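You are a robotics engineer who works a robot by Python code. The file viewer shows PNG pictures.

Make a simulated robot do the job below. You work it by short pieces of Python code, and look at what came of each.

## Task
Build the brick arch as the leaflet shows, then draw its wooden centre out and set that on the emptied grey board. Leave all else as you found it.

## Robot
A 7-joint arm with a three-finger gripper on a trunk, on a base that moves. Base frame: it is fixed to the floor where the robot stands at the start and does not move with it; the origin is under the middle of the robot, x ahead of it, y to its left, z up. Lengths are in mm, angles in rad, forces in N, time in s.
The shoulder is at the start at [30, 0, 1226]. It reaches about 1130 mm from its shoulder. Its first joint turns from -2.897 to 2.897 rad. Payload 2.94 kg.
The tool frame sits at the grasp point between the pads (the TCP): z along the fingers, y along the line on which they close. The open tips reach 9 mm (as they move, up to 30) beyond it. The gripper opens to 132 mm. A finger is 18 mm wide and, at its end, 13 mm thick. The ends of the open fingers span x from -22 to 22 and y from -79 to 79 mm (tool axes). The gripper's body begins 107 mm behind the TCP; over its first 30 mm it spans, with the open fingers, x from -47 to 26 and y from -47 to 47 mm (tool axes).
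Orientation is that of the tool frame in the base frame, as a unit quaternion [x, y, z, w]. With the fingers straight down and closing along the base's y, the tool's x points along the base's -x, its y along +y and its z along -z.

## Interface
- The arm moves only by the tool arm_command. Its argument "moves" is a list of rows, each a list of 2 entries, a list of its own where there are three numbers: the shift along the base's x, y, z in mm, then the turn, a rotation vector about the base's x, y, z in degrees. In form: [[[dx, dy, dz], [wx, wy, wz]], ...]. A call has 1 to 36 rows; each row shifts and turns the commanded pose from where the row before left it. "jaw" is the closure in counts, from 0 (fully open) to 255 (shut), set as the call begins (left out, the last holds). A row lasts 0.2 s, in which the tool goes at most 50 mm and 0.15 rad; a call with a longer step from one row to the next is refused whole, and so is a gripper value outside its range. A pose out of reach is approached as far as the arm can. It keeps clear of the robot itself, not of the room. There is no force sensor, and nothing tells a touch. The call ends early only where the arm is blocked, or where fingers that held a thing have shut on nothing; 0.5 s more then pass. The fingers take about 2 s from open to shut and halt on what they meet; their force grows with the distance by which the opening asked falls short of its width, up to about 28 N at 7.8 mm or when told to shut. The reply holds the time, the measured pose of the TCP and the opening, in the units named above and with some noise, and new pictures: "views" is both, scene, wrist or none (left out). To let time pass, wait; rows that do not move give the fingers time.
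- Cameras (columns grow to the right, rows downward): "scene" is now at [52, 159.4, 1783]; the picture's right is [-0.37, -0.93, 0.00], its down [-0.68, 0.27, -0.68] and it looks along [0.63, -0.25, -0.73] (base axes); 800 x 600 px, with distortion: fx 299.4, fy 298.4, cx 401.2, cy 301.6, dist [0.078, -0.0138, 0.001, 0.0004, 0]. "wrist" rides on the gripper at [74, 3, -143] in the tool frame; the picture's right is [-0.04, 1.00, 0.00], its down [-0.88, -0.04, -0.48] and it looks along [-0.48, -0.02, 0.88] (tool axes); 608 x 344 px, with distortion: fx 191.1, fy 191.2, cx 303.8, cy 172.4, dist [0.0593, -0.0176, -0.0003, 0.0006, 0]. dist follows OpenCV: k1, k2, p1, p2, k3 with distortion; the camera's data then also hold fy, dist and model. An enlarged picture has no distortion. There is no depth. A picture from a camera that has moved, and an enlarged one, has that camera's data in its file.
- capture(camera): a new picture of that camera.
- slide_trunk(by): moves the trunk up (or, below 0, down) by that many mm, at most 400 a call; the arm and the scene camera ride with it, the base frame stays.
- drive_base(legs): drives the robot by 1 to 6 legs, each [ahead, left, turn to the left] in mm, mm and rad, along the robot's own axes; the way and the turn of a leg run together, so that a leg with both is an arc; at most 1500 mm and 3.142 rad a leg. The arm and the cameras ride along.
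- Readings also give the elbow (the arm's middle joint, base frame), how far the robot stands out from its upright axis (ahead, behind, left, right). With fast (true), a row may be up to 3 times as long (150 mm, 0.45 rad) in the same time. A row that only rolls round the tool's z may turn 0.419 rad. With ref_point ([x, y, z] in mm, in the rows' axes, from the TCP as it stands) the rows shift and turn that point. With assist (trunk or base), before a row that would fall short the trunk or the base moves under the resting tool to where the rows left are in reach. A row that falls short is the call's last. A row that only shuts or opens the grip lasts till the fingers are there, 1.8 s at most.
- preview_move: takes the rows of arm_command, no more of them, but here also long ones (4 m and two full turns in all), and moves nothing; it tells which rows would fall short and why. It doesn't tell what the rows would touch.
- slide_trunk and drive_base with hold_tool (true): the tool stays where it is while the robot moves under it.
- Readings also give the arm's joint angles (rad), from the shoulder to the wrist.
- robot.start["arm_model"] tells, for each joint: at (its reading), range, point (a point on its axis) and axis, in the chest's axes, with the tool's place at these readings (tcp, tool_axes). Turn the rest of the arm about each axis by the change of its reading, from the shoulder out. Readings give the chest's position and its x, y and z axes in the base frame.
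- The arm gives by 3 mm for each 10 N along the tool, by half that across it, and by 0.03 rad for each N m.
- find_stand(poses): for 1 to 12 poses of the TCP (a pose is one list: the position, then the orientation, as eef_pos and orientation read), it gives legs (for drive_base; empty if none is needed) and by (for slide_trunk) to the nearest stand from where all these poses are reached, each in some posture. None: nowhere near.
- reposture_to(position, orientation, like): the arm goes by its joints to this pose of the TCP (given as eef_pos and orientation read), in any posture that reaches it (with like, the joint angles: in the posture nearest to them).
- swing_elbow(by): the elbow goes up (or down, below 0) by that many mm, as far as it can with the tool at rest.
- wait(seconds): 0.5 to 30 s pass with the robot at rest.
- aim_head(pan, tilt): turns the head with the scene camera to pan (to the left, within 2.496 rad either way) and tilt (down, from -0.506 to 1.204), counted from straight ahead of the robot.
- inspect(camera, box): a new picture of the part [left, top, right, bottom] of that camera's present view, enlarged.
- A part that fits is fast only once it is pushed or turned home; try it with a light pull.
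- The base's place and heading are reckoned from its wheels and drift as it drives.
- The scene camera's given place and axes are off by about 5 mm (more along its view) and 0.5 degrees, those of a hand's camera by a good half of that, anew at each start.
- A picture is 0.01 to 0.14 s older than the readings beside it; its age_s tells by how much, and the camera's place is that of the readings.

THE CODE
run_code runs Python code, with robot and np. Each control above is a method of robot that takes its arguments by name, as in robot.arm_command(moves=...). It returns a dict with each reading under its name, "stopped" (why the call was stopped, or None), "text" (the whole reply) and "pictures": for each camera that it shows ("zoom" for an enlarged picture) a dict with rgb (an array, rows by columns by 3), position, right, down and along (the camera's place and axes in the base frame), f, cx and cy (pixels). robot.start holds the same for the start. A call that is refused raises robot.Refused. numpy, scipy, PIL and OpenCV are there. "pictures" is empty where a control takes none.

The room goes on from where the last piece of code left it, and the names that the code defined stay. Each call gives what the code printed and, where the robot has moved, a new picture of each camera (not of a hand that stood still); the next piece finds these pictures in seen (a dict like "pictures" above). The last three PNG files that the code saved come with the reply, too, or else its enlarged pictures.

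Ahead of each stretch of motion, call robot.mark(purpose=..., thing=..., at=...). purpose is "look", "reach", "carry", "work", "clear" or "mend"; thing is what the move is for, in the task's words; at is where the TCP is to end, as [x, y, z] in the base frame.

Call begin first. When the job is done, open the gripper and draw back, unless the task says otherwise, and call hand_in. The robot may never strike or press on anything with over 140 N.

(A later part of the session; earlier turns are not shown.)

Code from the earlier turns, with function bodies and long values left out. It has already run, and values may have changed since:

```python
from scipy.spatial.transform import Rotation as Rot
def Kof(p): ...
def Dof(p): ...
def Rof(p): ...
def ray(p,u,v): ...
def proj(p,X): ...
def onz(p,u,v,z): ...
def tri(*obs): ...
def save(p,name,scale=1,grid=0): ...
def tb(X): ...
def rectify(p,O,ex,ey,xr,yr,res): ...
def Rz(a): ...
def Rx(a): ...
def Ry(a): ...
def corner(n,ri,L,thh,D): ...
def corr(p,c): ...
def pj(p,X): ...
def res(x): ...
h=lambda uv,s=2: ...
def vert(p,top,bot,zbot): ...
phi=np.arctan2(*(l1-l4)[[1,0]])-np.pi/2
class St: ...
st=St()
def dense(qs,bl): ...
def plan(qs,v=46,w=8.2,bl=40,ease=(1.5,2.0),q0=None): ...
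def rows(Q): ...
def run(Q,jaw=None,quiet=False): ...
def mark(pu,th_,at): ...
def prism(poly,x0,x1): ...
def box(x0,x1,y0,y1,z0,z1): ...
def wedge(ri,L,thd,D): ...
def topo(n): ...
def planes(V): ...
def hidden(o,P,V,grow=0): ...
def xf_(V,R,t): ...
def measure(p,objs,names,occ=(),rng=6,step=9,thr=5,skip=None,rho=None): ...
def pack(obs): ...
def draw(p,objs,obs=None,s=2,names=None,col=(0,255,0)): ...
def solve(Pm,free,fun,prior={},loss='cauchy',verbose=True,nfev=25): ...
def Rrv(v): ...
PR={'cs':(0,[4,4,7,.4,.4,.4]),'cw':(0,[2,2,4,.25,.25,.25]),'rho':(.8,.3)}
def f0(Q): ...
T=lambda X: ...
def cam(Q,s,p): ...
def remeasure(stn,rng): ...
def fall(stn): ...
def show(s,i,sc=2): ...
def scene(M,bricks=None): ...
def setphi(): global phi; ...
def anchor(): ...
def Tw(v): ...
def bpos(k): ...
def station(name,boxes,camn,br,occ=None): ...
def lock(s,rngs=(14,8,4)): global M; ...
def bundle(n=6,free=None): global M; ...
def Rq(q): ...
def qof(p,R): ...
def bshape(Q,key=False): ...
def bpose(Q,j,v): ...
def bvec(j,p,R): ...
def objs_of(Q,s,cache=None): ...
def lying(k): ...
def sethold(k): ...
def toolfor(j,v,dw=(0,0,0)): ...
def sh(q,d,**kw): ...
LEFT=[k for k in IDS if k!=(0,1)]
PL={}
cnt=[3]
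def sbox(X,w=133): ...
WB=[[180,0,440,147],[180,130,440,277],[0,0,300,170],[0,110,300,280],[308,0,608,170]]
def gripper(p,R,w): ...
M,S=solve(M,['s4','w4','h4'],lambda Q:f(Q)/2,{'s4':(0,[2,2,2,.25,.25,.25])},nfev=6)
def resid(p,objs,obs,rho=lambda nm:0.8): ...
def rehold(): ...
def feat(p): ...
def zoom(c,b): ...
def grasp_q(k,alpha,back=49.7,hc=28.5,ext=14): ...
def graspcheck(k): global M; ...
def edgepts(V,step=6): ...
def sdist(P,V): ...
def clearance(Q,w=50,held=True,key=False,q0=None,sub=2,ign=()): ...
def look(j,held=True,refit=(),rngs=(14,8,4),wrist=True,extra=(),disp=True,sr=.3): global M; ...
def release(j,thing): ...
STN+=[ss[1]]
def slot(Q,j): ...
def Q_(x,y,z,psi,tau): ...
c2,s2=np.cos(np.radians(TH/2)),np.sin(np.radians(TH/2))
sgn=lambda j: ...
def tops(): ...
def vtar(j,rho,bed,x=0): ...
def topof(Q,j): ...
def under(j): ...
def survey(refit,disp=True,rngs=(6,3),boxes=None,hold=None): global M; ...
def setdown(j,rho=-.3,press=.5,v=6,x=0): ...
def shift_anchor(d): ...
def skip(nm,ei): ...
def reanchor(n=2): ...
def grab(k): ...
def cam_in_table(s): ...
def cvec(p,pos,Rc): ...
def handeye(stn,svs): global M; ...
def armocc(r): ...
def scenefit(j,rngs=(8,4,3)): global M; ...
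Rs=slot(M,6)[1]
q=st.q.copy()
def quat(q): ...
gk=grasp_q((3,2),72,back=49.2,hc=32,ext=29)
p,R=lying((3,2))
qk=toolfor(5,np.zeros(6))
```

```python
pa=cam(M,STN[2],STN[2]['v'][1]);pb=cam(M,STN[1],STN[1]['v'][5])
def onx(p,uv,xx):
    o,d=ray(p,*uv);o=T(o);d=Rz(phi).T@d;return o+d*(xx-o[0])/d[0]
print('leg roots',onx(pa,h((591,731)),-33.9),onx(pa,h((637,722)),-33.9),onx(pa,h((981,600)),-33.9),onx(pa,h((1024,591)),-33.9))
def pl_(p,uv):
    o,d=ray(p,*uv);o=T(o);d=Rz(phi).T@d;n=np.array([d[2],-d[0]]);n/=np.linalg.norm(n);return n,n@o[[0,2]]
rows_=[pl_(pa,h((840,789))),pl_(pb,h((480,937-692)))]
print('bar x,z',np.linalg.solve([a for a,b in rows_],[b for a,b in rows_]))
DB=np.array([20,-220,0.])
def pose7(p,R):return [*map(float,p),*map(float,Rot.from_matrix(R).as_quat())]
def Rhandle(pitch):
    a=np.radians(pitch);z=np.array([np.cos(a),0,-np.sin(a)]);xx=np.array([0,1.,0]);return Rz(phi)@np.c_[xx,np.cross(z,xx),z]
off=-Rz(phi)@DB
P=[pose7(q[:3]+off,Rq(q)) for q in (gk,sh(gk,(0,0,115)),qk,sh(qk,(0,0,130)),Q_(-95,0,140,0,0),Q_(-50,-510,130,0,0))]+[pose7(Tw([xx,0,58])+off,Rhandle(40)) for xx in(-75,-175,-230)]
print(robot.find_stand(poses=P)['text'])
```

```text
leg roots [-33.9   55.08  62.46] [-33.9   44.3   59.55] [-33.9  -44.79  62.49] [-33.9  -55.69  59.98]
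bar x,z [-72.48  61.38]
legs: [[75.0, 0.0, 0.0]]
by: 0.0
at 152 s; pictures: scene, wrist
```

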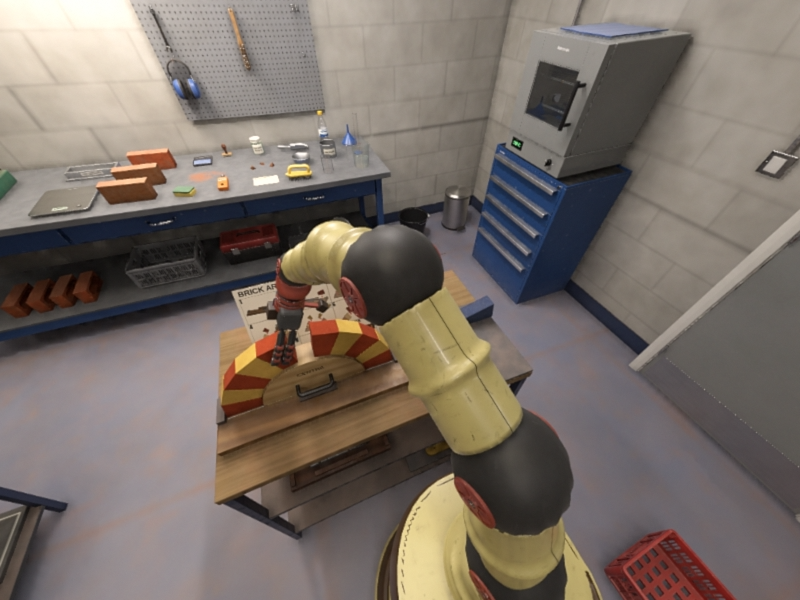

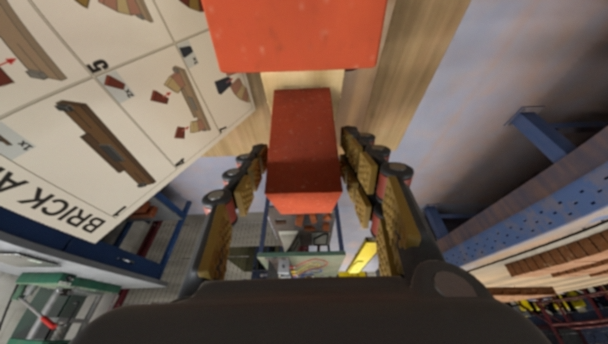

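```python
for DB in ([20,-220,0],[40,-170,0],[50,-150,0],[50,-190,0]):
    off=-Rz(phi)@np.array(DB,float);g64=grasp_q((3,2),64,back=49.2,hc=30,ext=29)
    P=[pose7(q[:3]+off,Rq(q)) for q in (gk,g64,qk,sh(qk,(0,0,130)),sh(qk,(0,0,130),tau=0),Q_(-95,0,140,0,0))]+[pose7(Tw([xx,0,58])+off,Rhandle(40)) for xx in(-75,-230)]
    print(DB,[robot.find_stand(poses=[p_])['text'].replace('\n',' ') for p_ in P])
```

```text
[20, -220, 0] ['legs: [[75.0, -75.0, 0.0]] by: -100.0', 'legs: [[75.0, -75.0, 0.0]] by: 0.0', 'legs: [[75.0, 75.0, 0.0]] by: 0.0', 'legs: [[75.0, 75.0, 0.0]] by: 100.0', 'legs: [[75.0, 75.0, 0.0]] by: 0.0', 'legs: [] by: 0.0', 'legs: [] by: 0.0', 'legs: [] by: 0.0']
[40, -170, 0] ['legs: [[75.0, -75.0, 0.0]] by: -100.0', 'legs: [[75.0, -75.0, 0.0]] by: 0.0', 'legs: [[0.0, 75.0, 0.0]] by: 0.0', 'legs: [[75.0, 75.0, 0.0]] by: 0.0', 'legs: [[75.0, 0.0, 0.0]] by: 0.0', 'legs: [] by: 0.0', 'legs: [] by: 0.0', 'legs: [] by: 0.0']
[50, -150, 0] ['legs: [[75.0, -75.0, 0.0]] by: -100.0', 'legs: [[75.0, -75.0, 0.0]] by: 0.0', 'legs: [[0.0, 75.0, 0.0]] by: 0.0', 'legs: [[75.0, 75.0, 0.0]] by: 0.0', 'legs: [[75.0, 0.0, 0.0]] by: 0.0', 'legs: [] by: 0.0', 'legs: [] by: 0.0', 'legs: [] by: 0.0']
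[50, -190, 0] ['legs: [[75.0, -75.0, 0.0]] by: 0.0', 'legs: [[75.0, -75.0, 0.0]] by: 0.0', 'legs: [[75.0, 0.0, 0.0]] by: 0.0', 'legs: [[75.0, 75.0, 0.0]] by: 0.0', 'legs: [[75.0, 75.0, 0.0]] by: 0.0', 'legs: [] by: 0.0', 'legs: [] by: 0.0', 'legs: [] by: 0.0']
at 152 s; pictures: scene, wrist
```

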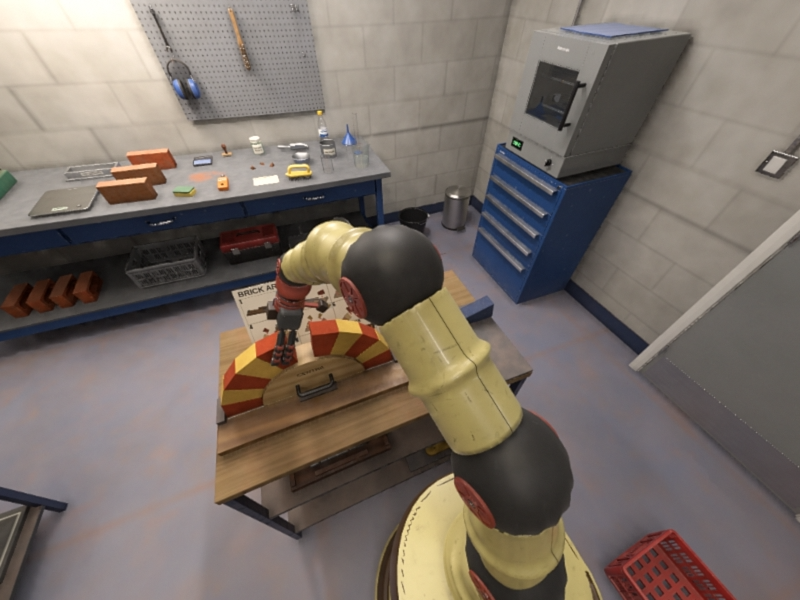

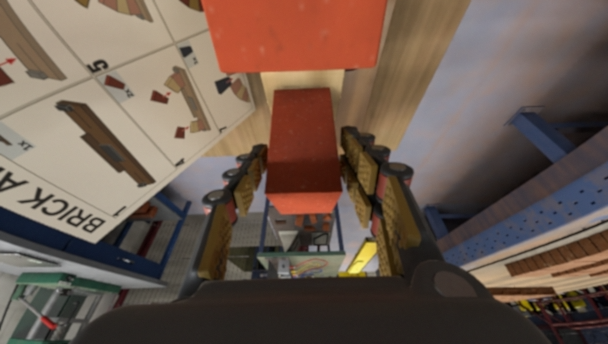

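```python
for DB in ([20,-220,0],[40,-170,0],[45,-200,0]):
    off=np.r_[-Rz(phi)@np.array(DB,float),0,0,0]
    pre=sh(gk,(0,0,115))+off
    Ws=[sh(st.q,(0,-8,95),tau=-20),Q_(-35,-50,330,150,-8),Q_(0,-300,290,50,40),pre,gk+off,pre,Q_(20,-300,330,0,25)+off,sh(qk,(0,-40,135),tau=-4)+off,sh(qk,(0,0,100))+off,qk+off]
    print(DB,robot.preview_move(moves=rows(np.array(Ws)))['text'])
DB=np.array([45,-200,0.]);off=np.r_[-Rz(phi)@DB,0,0,0];pre=sh(gk,(0,0,115))+off
Q=plan([sh(st.q,(0,-8,95),tau=-20),Q_(-40,-40,335,152,-8),Q_(-10,-290,300,50,42),pre],bl=[28,60,120],v=46,ease=(2,2));print(len(Q));print(clearance(Q,65,False));print(robot.preview_move(moves=rows(Q))['text'])
```

```text
[20, -220, 0] every row is in reach
[40, -170, 0] every row is in reach
[45, -200, 0] every row is in reach
29
6 6 | 6 6 | 4 6 | 19 6 | 27 6 | 32 4 | 32 4 | 33 4 | 34 4 | 34 4 | 36 4 | 33 3 | 31 3 | 34 3 | 42 3 | 44 4 | 45 4 | 53 2 | 61 4 | 71 1 | 68 1 | 76 1 | 80 3 | 89 3 | 99 0 | 111 0 | 107 (3, 2) | 80 (3, 2) | 70 (3, 2)
(np.float64(4.3), 999)
every row is in reach
at 152 s; pictures: scene, wrist
```

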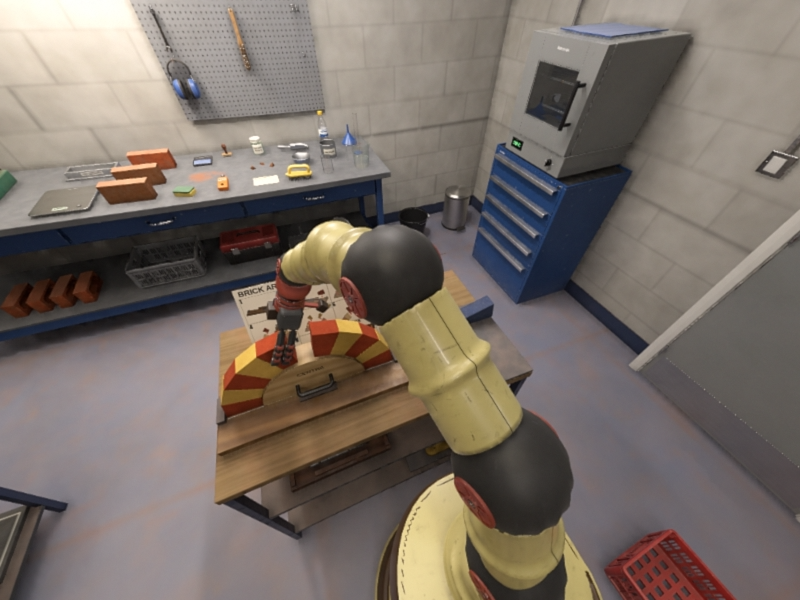

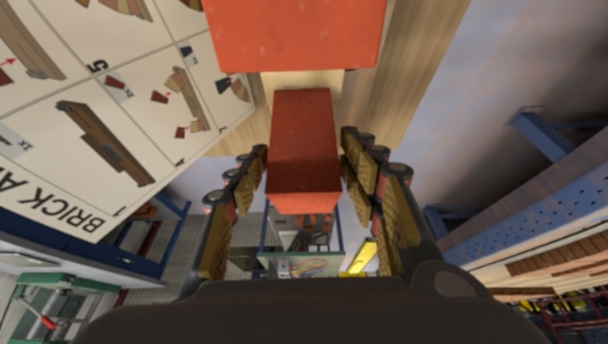

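```python
DB=np.array([30,-190,0.]);off=np.r_[-Rz(phi)@DB,0,0,0];pre=sh(gk,(0,0,105))+off
Q=plan([sh(st.q,(0,-8,95),tau=-20),Q_(-40,-40,335,152,-8),Q_(-10,-290,300,50,42),pre],bl=[28,60,120],v=46,ease=(2,2));c=clearance(Q,65,False)
assert c[0]>3 and 'every' in robot.preview_move(moves=rows(Q))['text']
mark('reach','keystone',gk);r=run(Q,jaw=112)
survey([0,1,2,3,4,6,7,8,9,10]);print('keystone will wedge at',(topof(M,4)+topof(M,6))/(2*s2))
```

```text
6 6 | 6 6 | 4 6 | 19 6 | 27 6 | 32 6 | 32 4 | 33 4 | 34 4 | 34 4 | 36 4 | 33 3 | 31 3 | 34 3 | 42 3 | 44 4 | 45 4 | 53 2 | 61 4 | 70 1 | 66 1 | 76 1 | 81 3 | 91 3 | 99 0 | 116 0 | 96 (3, 2) | 68 (3, 2) | 58 (3, 2)
t 158.5 rows 29 stopped None err [-1.35 -0.54 -0.69] rot [0.09 0.09 0.14] w 74.4 j [0.67 1.1  0.25 0.93 0.88 1.82 0.65] chest [241.6, -620.3, 1226.2] [0.0061, -0.0016, 1.0]
s55 [-1.71  0.17 -0.75  0.02  0.09 -0.02]
0 x -0.1 rad -0.9 bed 0.0 top 0.3 rot [ 0.03  0.3  -0.44]
1 x -0.1 rad -0.5 bed 0.3 top 0.5 rot [-0.22  0.16 -0.93]
2 x 0.4 rad -1.7 bed 0.5 top 1.0 rot [-0.28 -0.09 -1.09]
3 x 1.1 rad -1.1 bed 1.0 top 1.3 rot [-0.21 -0.17 -0.1 ]
4 x 0.2 rad -1.6 bed 1.3 top 1.8 rot [ 0.09 -0.08 -0.38]
6 x 0.1 rad 0.2 bed -0.2 top -0.3 rot [-0.02 -0.18  0.15]
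7 x -0.5 rad -0.4 bed -0.3 top -0.1 rot [ 0.08 -0.08  0.37]
8 x -0.1 rad -0.8 bed -0.5 top -0.2 rot [0.02 0.01 0.16]
9 x 0.4 rad 0.8 bed -0.2 top -0.5 rot [-0.02 -0.2  -0.05]
10 x 0.5 rad 0.6 bed -0.0 top -0.2 rot [ 0.02 -0.36  0.45]
keystone will wedge at 5.347634348912659
at 158 s; pictures: scene, wrist, c.png
```

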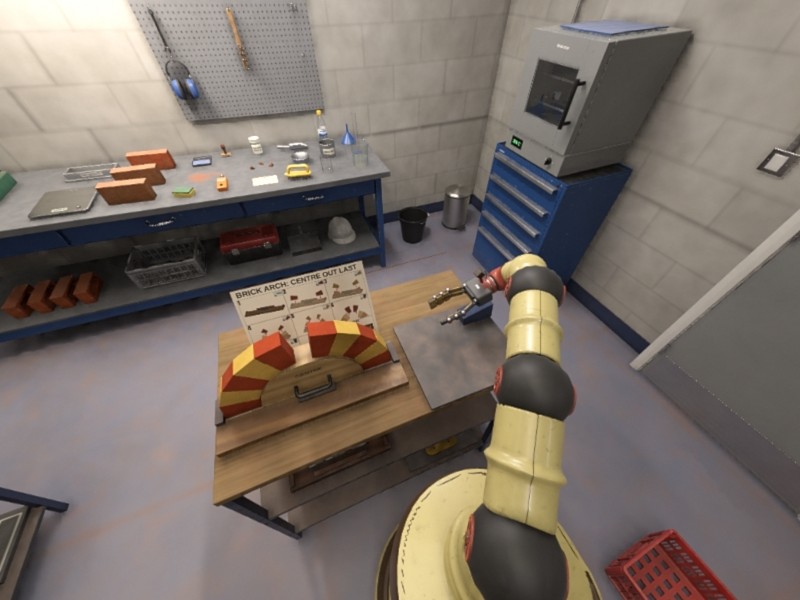

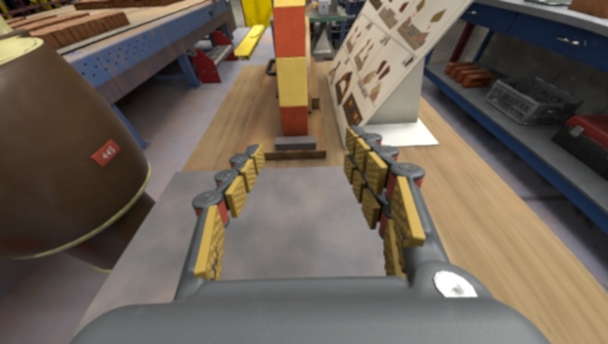

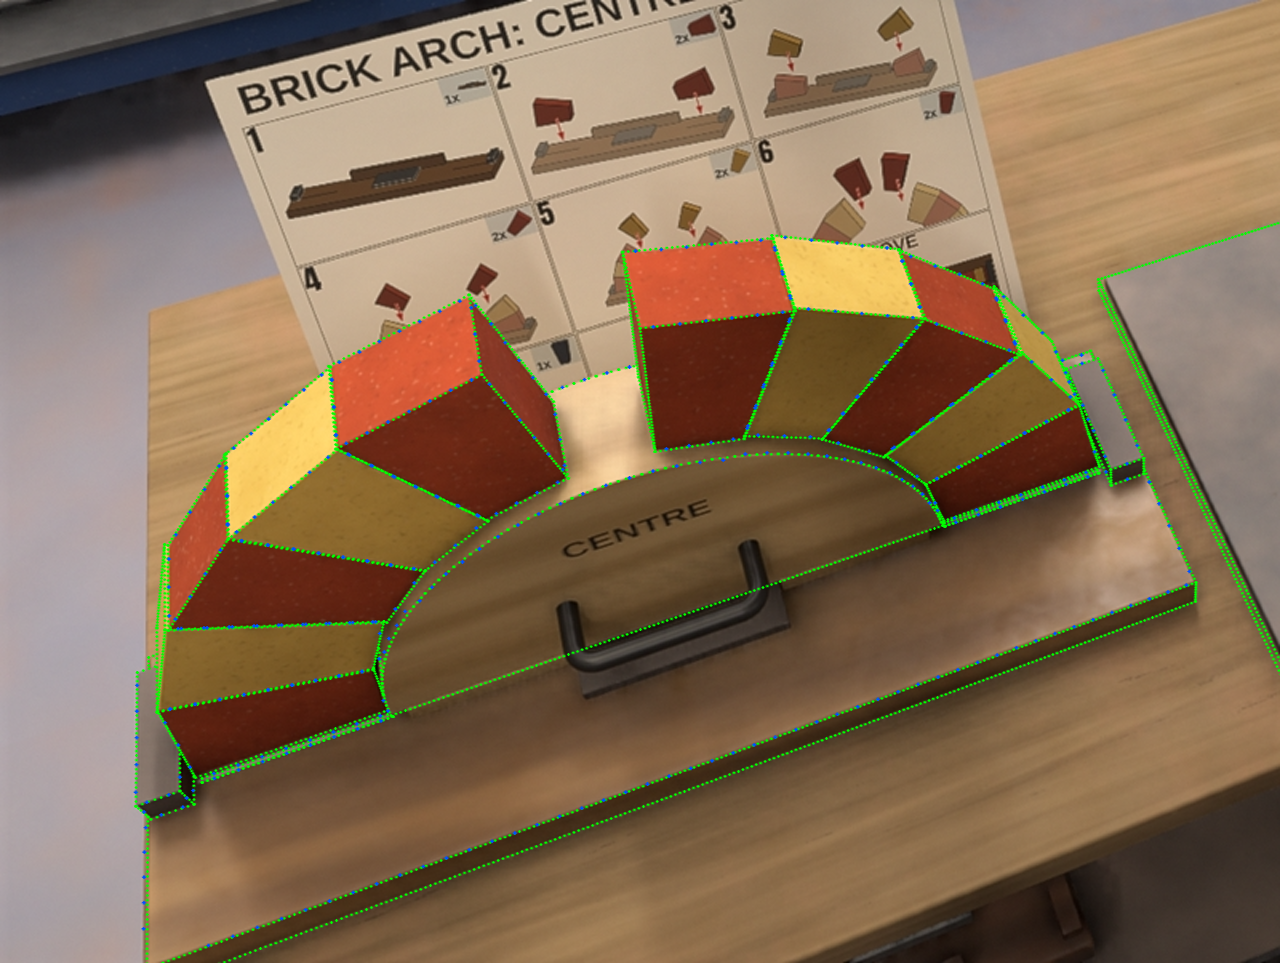

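```python
cnt[0]+=1;sw=station('w%d'%cnt[0],[[180,0,440,147],[180,80,440,227],[235,40,345,102]],'wrist',LEFT);sw['pl']=dict(PL);lock(sw);STN.append(sw)
save(show(sw,2,2),'a.png')
old_s=M[st.sv['k']].copy()
rb=robot.drive_base(legs=[[30.,-190.,0.]]);print(rb['text'])
st.r=rb;st.mp=np.array(rb['eef_pos']);st.mR=Rot.from_quat(rb['orientation']).as_matrix()
```

```text
w56 [ 1.12 -4.21 -0.05 -0.15 -0.11 -0.19]
t: 160.6
eef_pos: [967.7, -902.8, 1007.0]
orientation: [0.515, 0.624, 0.373, -0.455]
width: 74.4
joint angles: [0.674, 1.107, 0.25, 0.927, 0.874, 1.819, 0.653]
elbow: [707.6, -994.8, 1332.5]
trunk travel left (down, up): [-291.0, 249.0]
robot x, y, heading: [301.4, -803.6, 0.188]
stands out: [694.0, 279.0, 270.0, 540.0]
chest position: [307.8, -804.3, 1226.3]
chest axes: [[0.9819, 0.1893, -0.0057], [-0.1893, 0.9819, 0.0029], [0.0061, -0.0018, 1.0]]
head pan, tilt: [-0.382, 0.822]
at 161 s; pictures: scene, wrist, a.png
```

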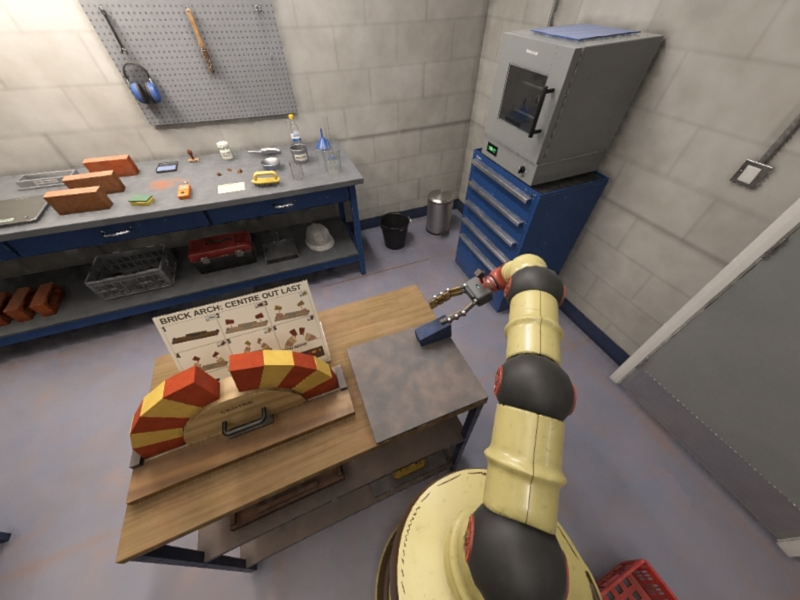

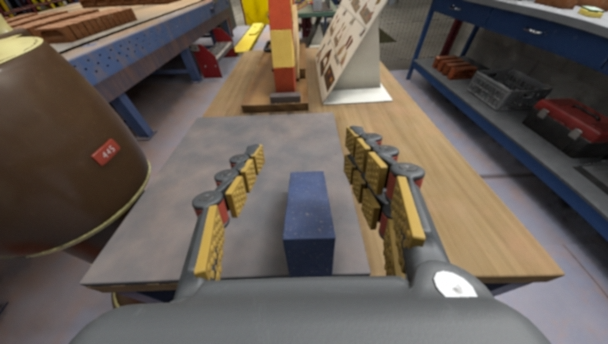

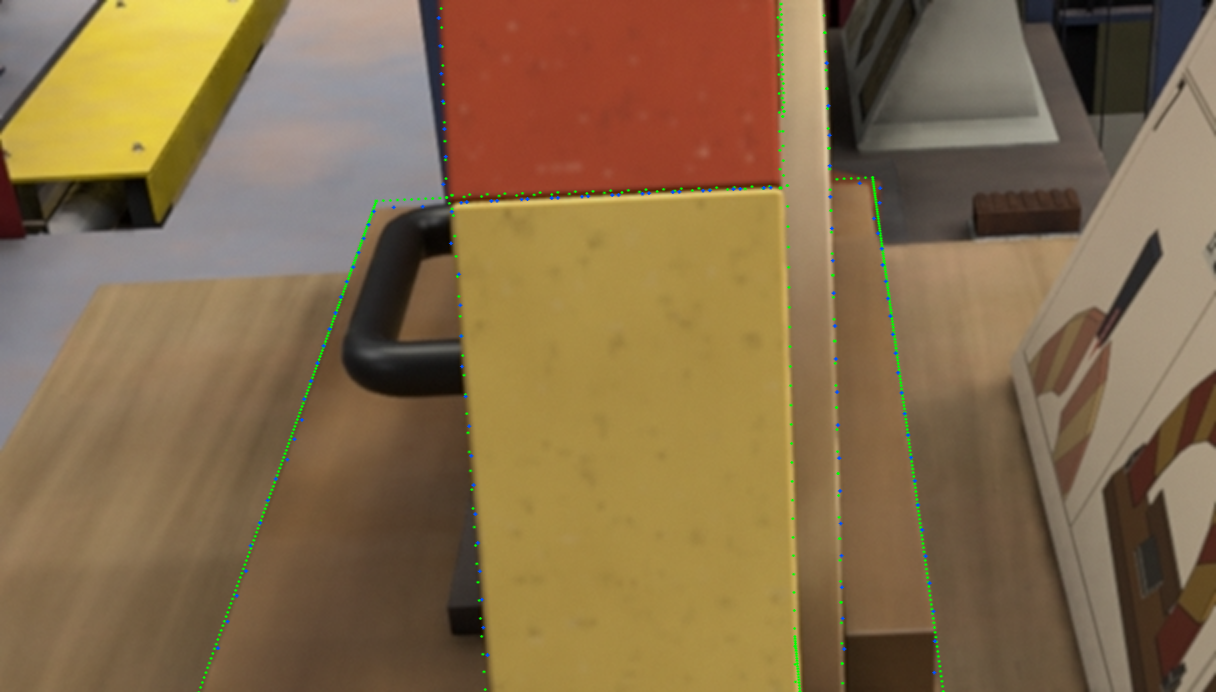

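```python
pc=cam(M,sw,sw['v'][2]);rows_.append(pl_(pc,h((389,285))))
print('bar x,z',np.linalg.lstsq(np.array([a for a,b in rows_]),np.array([b for a,b in rows_]),rcond=None)[:2])
o,d=ray(pc,*h((445,368)));o=T(o);d=Rz(phi).T@d;print('leg',o+d*(-50-o[1])/d[1])
cnt[0]+=1;s1=station('s%d'%cnt[0],[sbox(Tw([0,0,100]),250),sbox(slot(M,1)[0]),sbox(slot(M,9)[0]),sbox(bpos((3,2)))],'scene',LEFT,armocc(st.r));s1['pl']=dict(PL);M[s1['k']]=old_s.copy()
Oold=M['O'].copy()
for rng in (20,12,6,3):
    remeasure([s1],rng);f=fall([s1]);M,S=solve(M,['O',s1['k']],lambda Q:f(Q)/(rng/3),{'O':(Oold,[30,30,.01,3]),s1['k']:(old_s,[.6,.6,.6,.04,.04,.04])},nfev=8)
print('dO',M['O']-Oold,M[s1['k']]);setphi()
st.q=qof(st.mp,st.mR);st.p=st.mp.copy();st.R=Rq(st.q)
cnt[0]+=1;s2_=station('w%d'%cnt[0],WB,'wrist',LEFT);s2_['pl']=dict(PL);lock(s2_)
print(T(st.mp),st.q[3:])
save(show(s1,0,1.5),'a.png');save(np.vstack([show(s2_,0,1),show(s2_,1,1)]),'b.png')
```

```text
bar x,z (array([-72.06,  60.49]), array([0.02]))
leg [-52.78 -50.    59.81]
n 1245 med 0.06 out 0.02
n 1250 med 0.08 out 0.01
n 1263 med 0.14 out 0.01
n 1268 med 0.26 out 0.02
dO [ 0.35 -0.37 -0.   -0.02] [-1.8  -0.27 -1.36  0.03  0.11  0.04]
w58 [ 1.34 -0.88 -1.37 -0.22  0.02  0.24]
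[  49.83 -658.94  132.74] [ 0.31 72.05  0.18]
at 161 s; pictures: a.png, b.png
```

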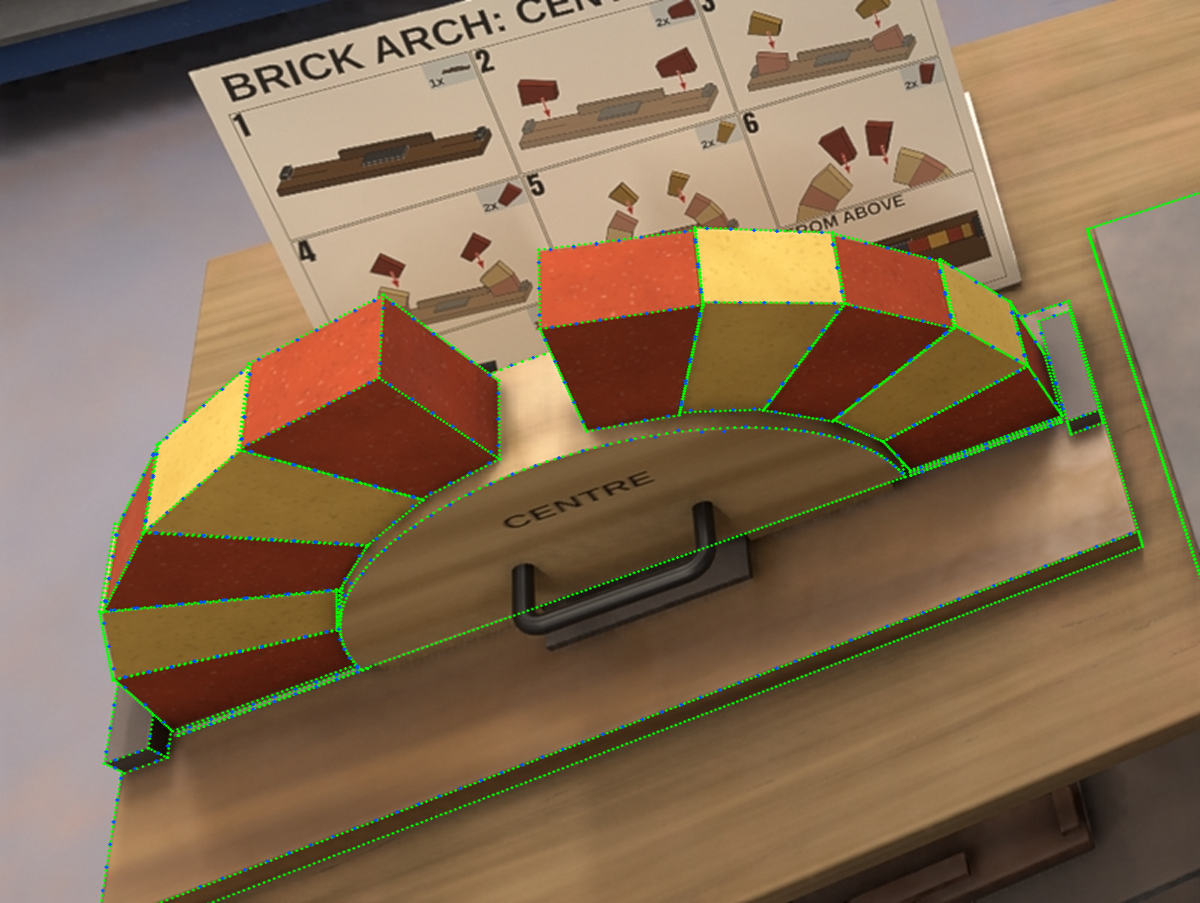

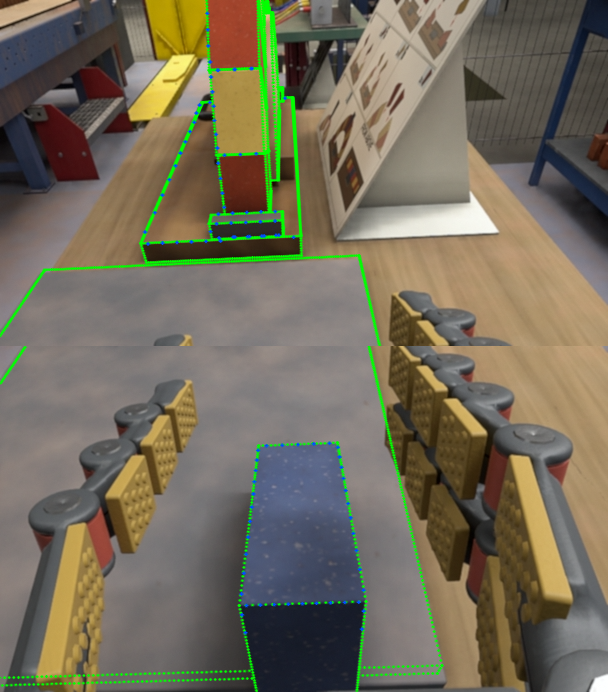

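```python
def graspcheck(k):
    global M
    cnt[0]+=1;s=station('w%d'%cnt[0],WB+[[308,110,608,280]],'wrist',LEFT);s['pl']=dict(PL);PR[s['k']]=(0,[1,1,1,.15,.15,.15]);lock(s)
    pc=cam(M,s,s['v'][0]);p,R=lying(k);Rc=Rof(pc);st.C=(Rc@(p-pc['position']),Rc@R)
    print('brick in camera',st.C[0],'in tool',st.mR.T@(p-st.mp));st.gs=s
    save(np.vstack([np.hstack([show(s,0,1),show(s,4,1)]),np.hstack([show(s,1,1),show(s,5,1)])]),'a.png');return s
gk=grasp_q((3,2),72,back=49.2,hc=31,ext=29)
Q=plan([gk],v=30,ease=(1.5,3));print(clearance(Q,72,False));assert 'every' in robot.preview_move(moves=rows(Q))['text']
r=run(Q);s=graspcheck((3,2))
```

```text
35 (3, 2) | 10 (3, 2) | 9 (3, 2) | 2 (3, 2) | -1 (3, 2) | -2 (3, 2)
(np.float64(-2.0), 999)
t 163.0 rows 6 stopped None err [1.42 3.07 1.21] rot [ 0.23 -0.27 -0.2 ] w 74.4 j [0.67 1.3  0.25 0.81 0.87 1.77 0.6 ] chest [307.8, -804.1, 1226.3] [0.0061, -0.0017, 1.0]
w59 [ 0.97 -0.54 -0.59 -0.13 -0.13  0.09]
brick in camera [  0.23 -18.1  182.17] in tool [-2.34 -0.57 29.62]
at 163 s; pictures: scene, wrist, a.png
```

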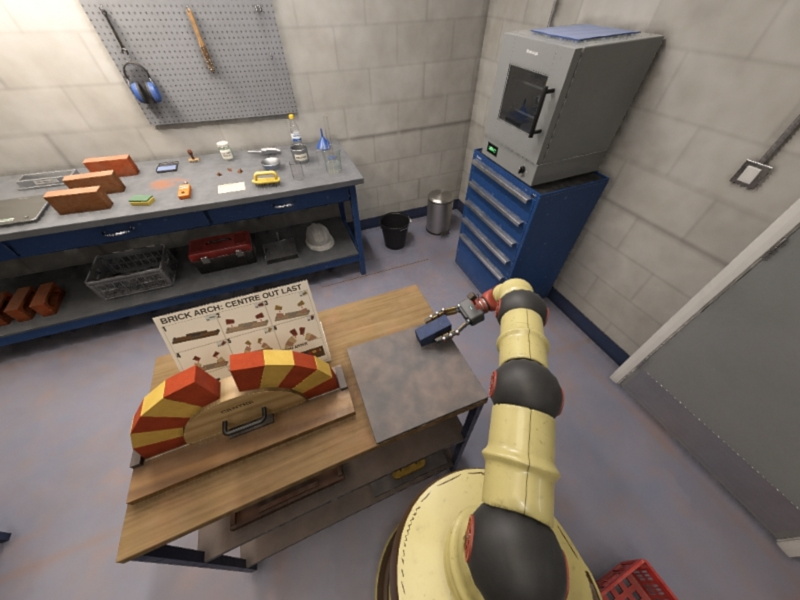

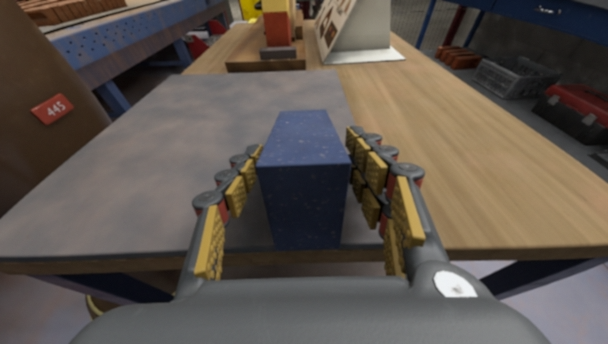

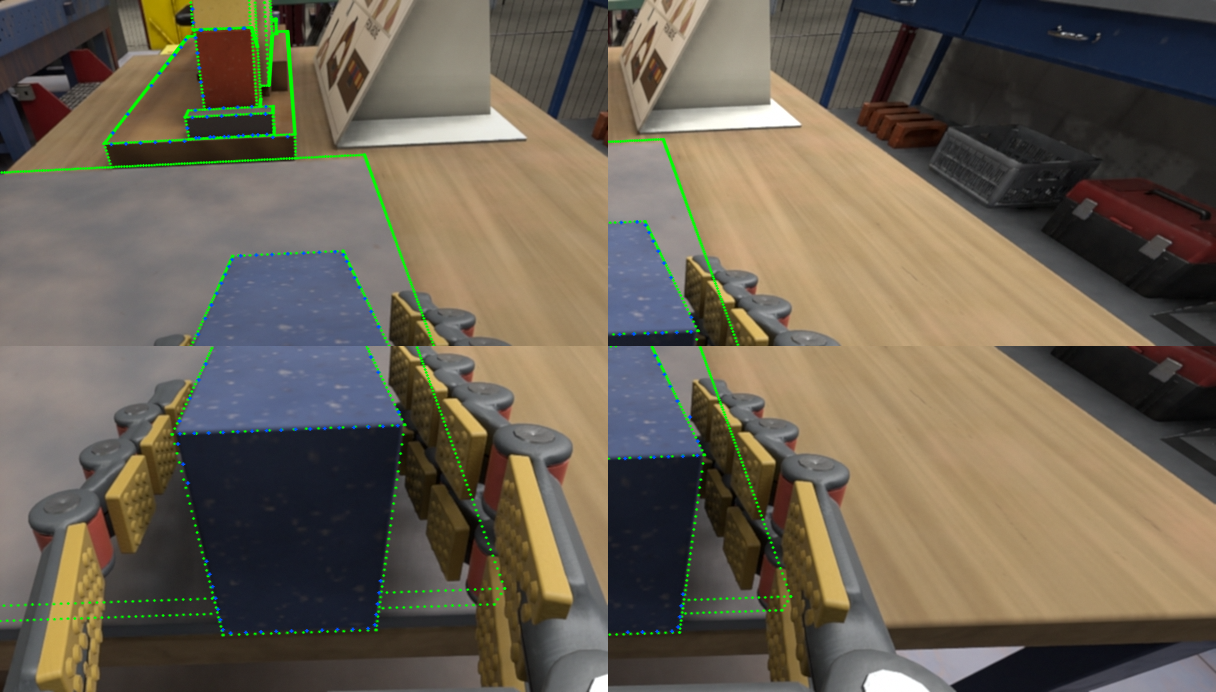

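```python
grab((3,2))
yk=(topof(M,4)-topof(M,6))/2;print(yk)
kv=lambda rho:np.array([0.3,yk,rho,0,0,0])
qh=toolfor(5,kv(58));qa=toolfor(5,kv(138))
Q=plan([sh(st.q,(0,0,75)),Q_(15,-265,372,0,16),sh(qa,(0,0,0),tau=qa[4]+1),qh],bl=[45,130,28],v=44,ease=(2,4));print(len(Q));c=clearance(Q,key=True);print(c)
assert min(c)>5 and 'every' in robot.preview_move(moves=rows(Q))['text']
mark('carry','keystone',toolfor(5,kv(3)));r=run(Q);ss=look(5,rngs=(24,14,8,4))
```

```text
t 164.6 rows 1 stopped None err [1.   1.42 1.31] rot [ 0.03  0.01 -0.01] w 49.6 j [0.67 1.3  0.24 0.81 0.87 1.77 0.61] chest [308.0, -804.4, 1226.3] [0.0063, -0.0019, 1.0]
1.0158118864952856
23
15 board / 6 board | 38 board / 29 board | 73 board / 63 board | 105 board / 91 board | 129 board / 111 board | 152 board / 130 board | 176 board / 146 leaflet | 149 leaflet / 137 leaflet | 148 leaflet / 120 0 | 145 0 / 111 3 | 146 0 / 109 3 | 122 4 / 90 1 | 119 1 / 81 4 | 113 2 / 73 4 | 95 2 / 62 2 | 94 3 / 52 3 | 74 3 / 40 3 | 73 3 / 37 4 | 66 6 / 30 4 | 46 6 / 14 6 | 22 6 / 10 6 | 12 6 / 8 6 | 11 6 / 7 4
(np.float64(11.3), np.float64(7.3))
t 170.4 rows 23 stopped None err [-2.26 -2.07 -1.36] rot [-0.09 -0.42  0.36] w 49.6 j [-0.72  0.64  0.16  1.09 -0.14  1.35  2.32] chest [306.0, -794.3, 1225.2] [0.0045, 0.0059, 1.0]
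n 780 med 0.25 out 0.03
s60 [-2.47  0.5  -2.17  0.13  0.11 -0.04] [0.51 0.42 0.5  0.03 0.03 0.02] 
w60 [-0.34 -1.41 -1.51 -0.14  0.21 -0.05] [0.09 0.4  0.22 0.13 0.03 0.05] 
h60 [-0.99  1.38 58.81 -0.15 -0.37  0.53] [0.09 0.11 0.19 0.14 0.06 0.08] ('was', array([-1.71, -0.92, 58.98,  0.16, -0.21,  0.39]))
held offset (table axes) [-0.99  1.38 58.81] in-hand change [ 0.33 -0.97  0.18 -0.17  0.02  0.05]
at 170 s; pictures: scene, wrist, a.png, b.png
```

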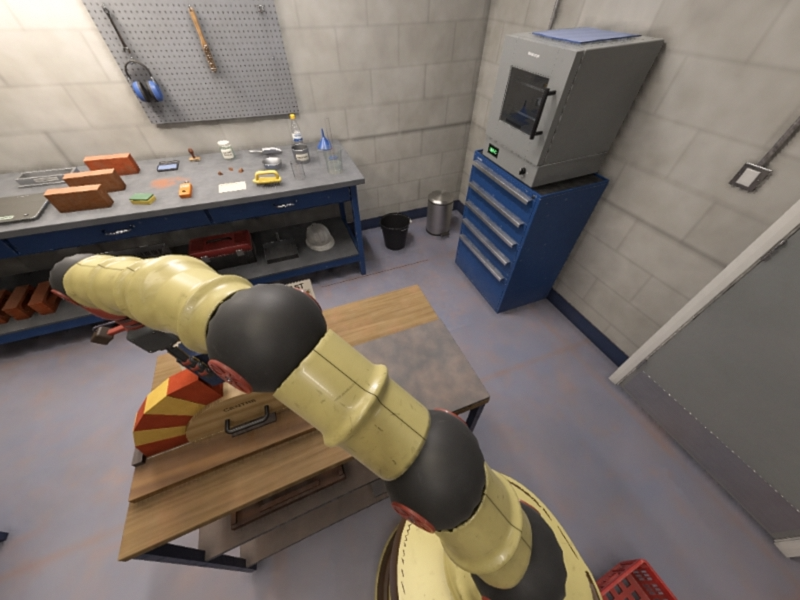

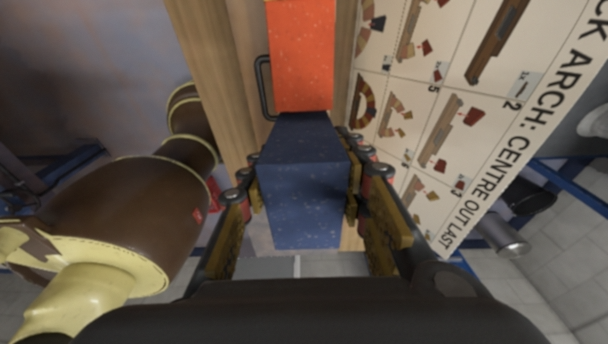

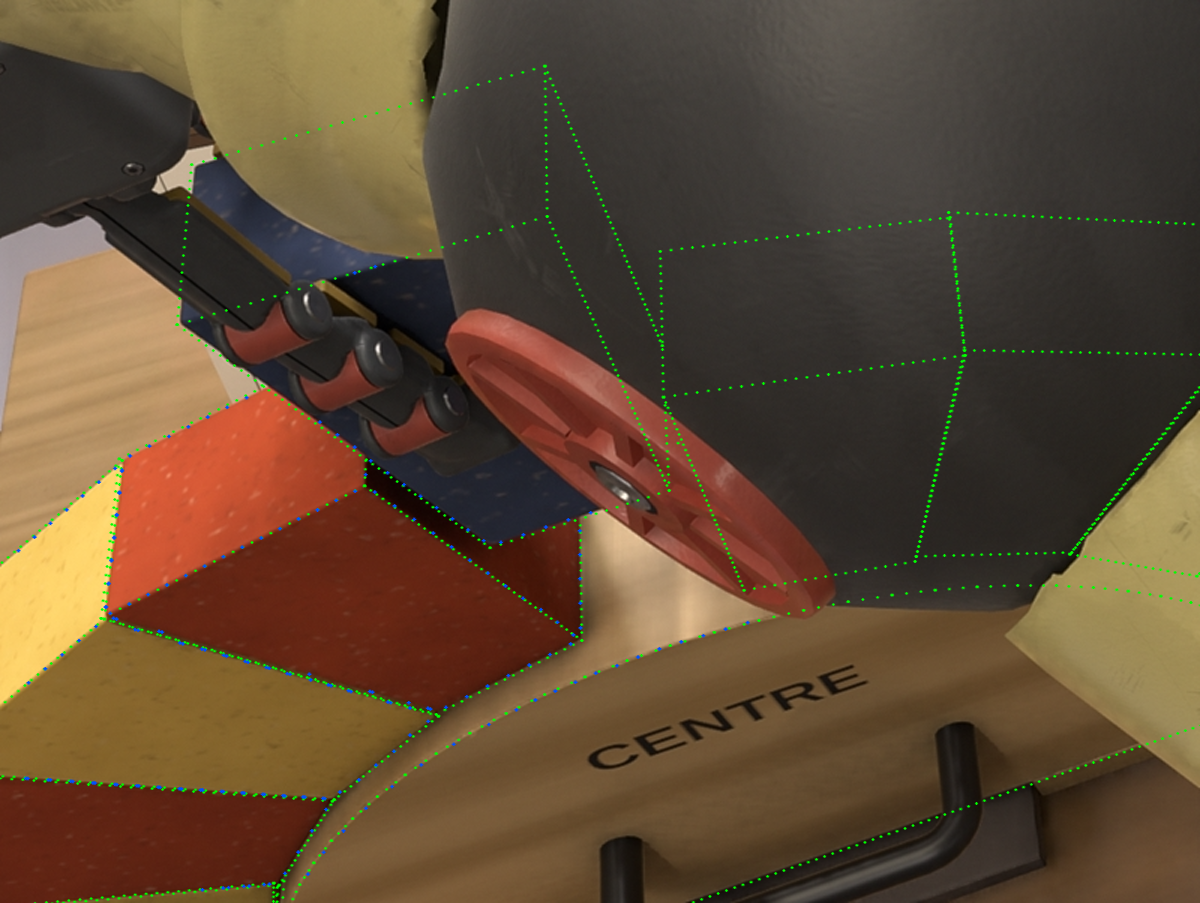

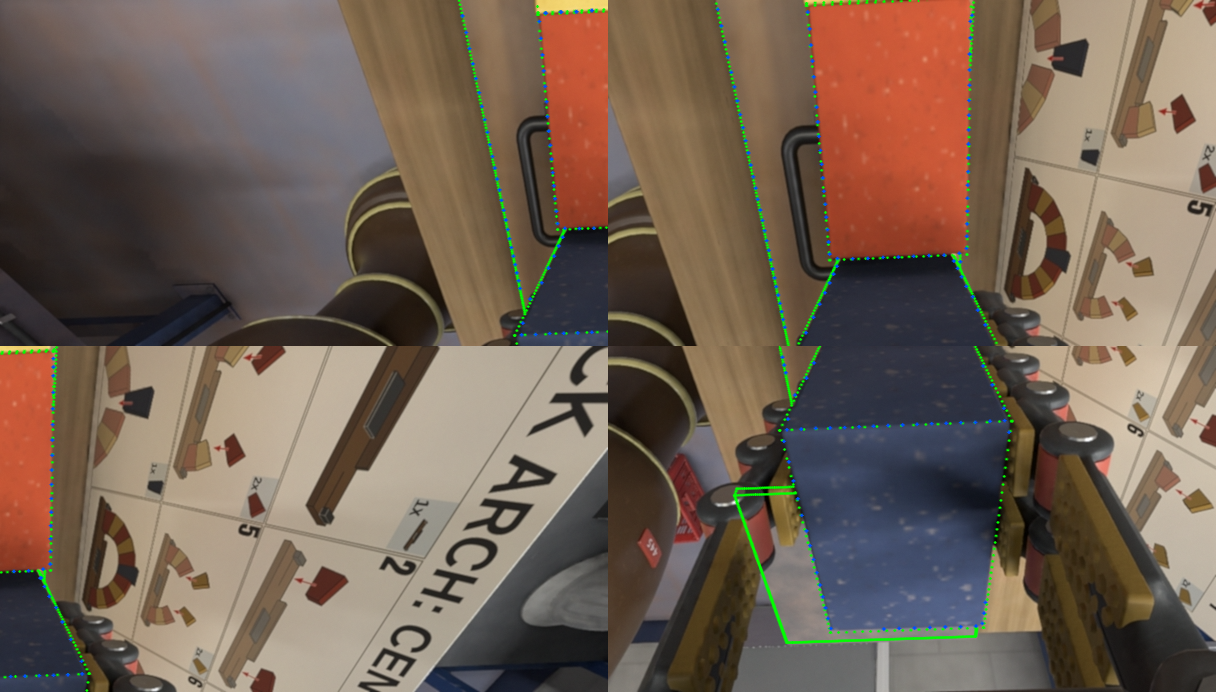

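```python
rehold();r=run(plan([toolfor(5,kv(45)),toolfor(5,kv(17))],v=13,bl=3,ease=(1,2)));ss=look(5,rngs=(24,14,8,4))
```

```text
t 171.9 rows 5 stopped None err [-1.61 -0.82 -1.06] rot [-0.08 -0.14  0.18] w 49.6 j [-0.71  0.66  0.19  1.11 -0.13  1.29  2.34] chest [306.2, -793.9, 1225.2] [0.0046, 0.0062, 1.0]
n 768 med 0.25 out 0.03
s61 [-2.39  0.47 -1.87  0.13  0.09 -0.04] [0.55 0.44 0.52 0.04 0.03 0.02] 
w61 [-0.74 -0.67 -1.68  0.02  0.24 -0.1 ] [0.07 0.28 0.18 0.12 0.03 0.04] 
h61 [ 0.81  1.61 16.79  0.04  0.19 -0.17] [0.09 0.1  0.19 0.12 0.07 0.08] ('was', array([ 0.45, -0.82, 16.68,  0.12,  0.33, -0.37]))
held offset (table axes) [ 0.81  1.61 16.79] in-hand change [ 0.25 -1.13  0.09 -0.09 -0.01  0.04]
at 172 s; pictures: scene, wrist, a.png, b.png
```

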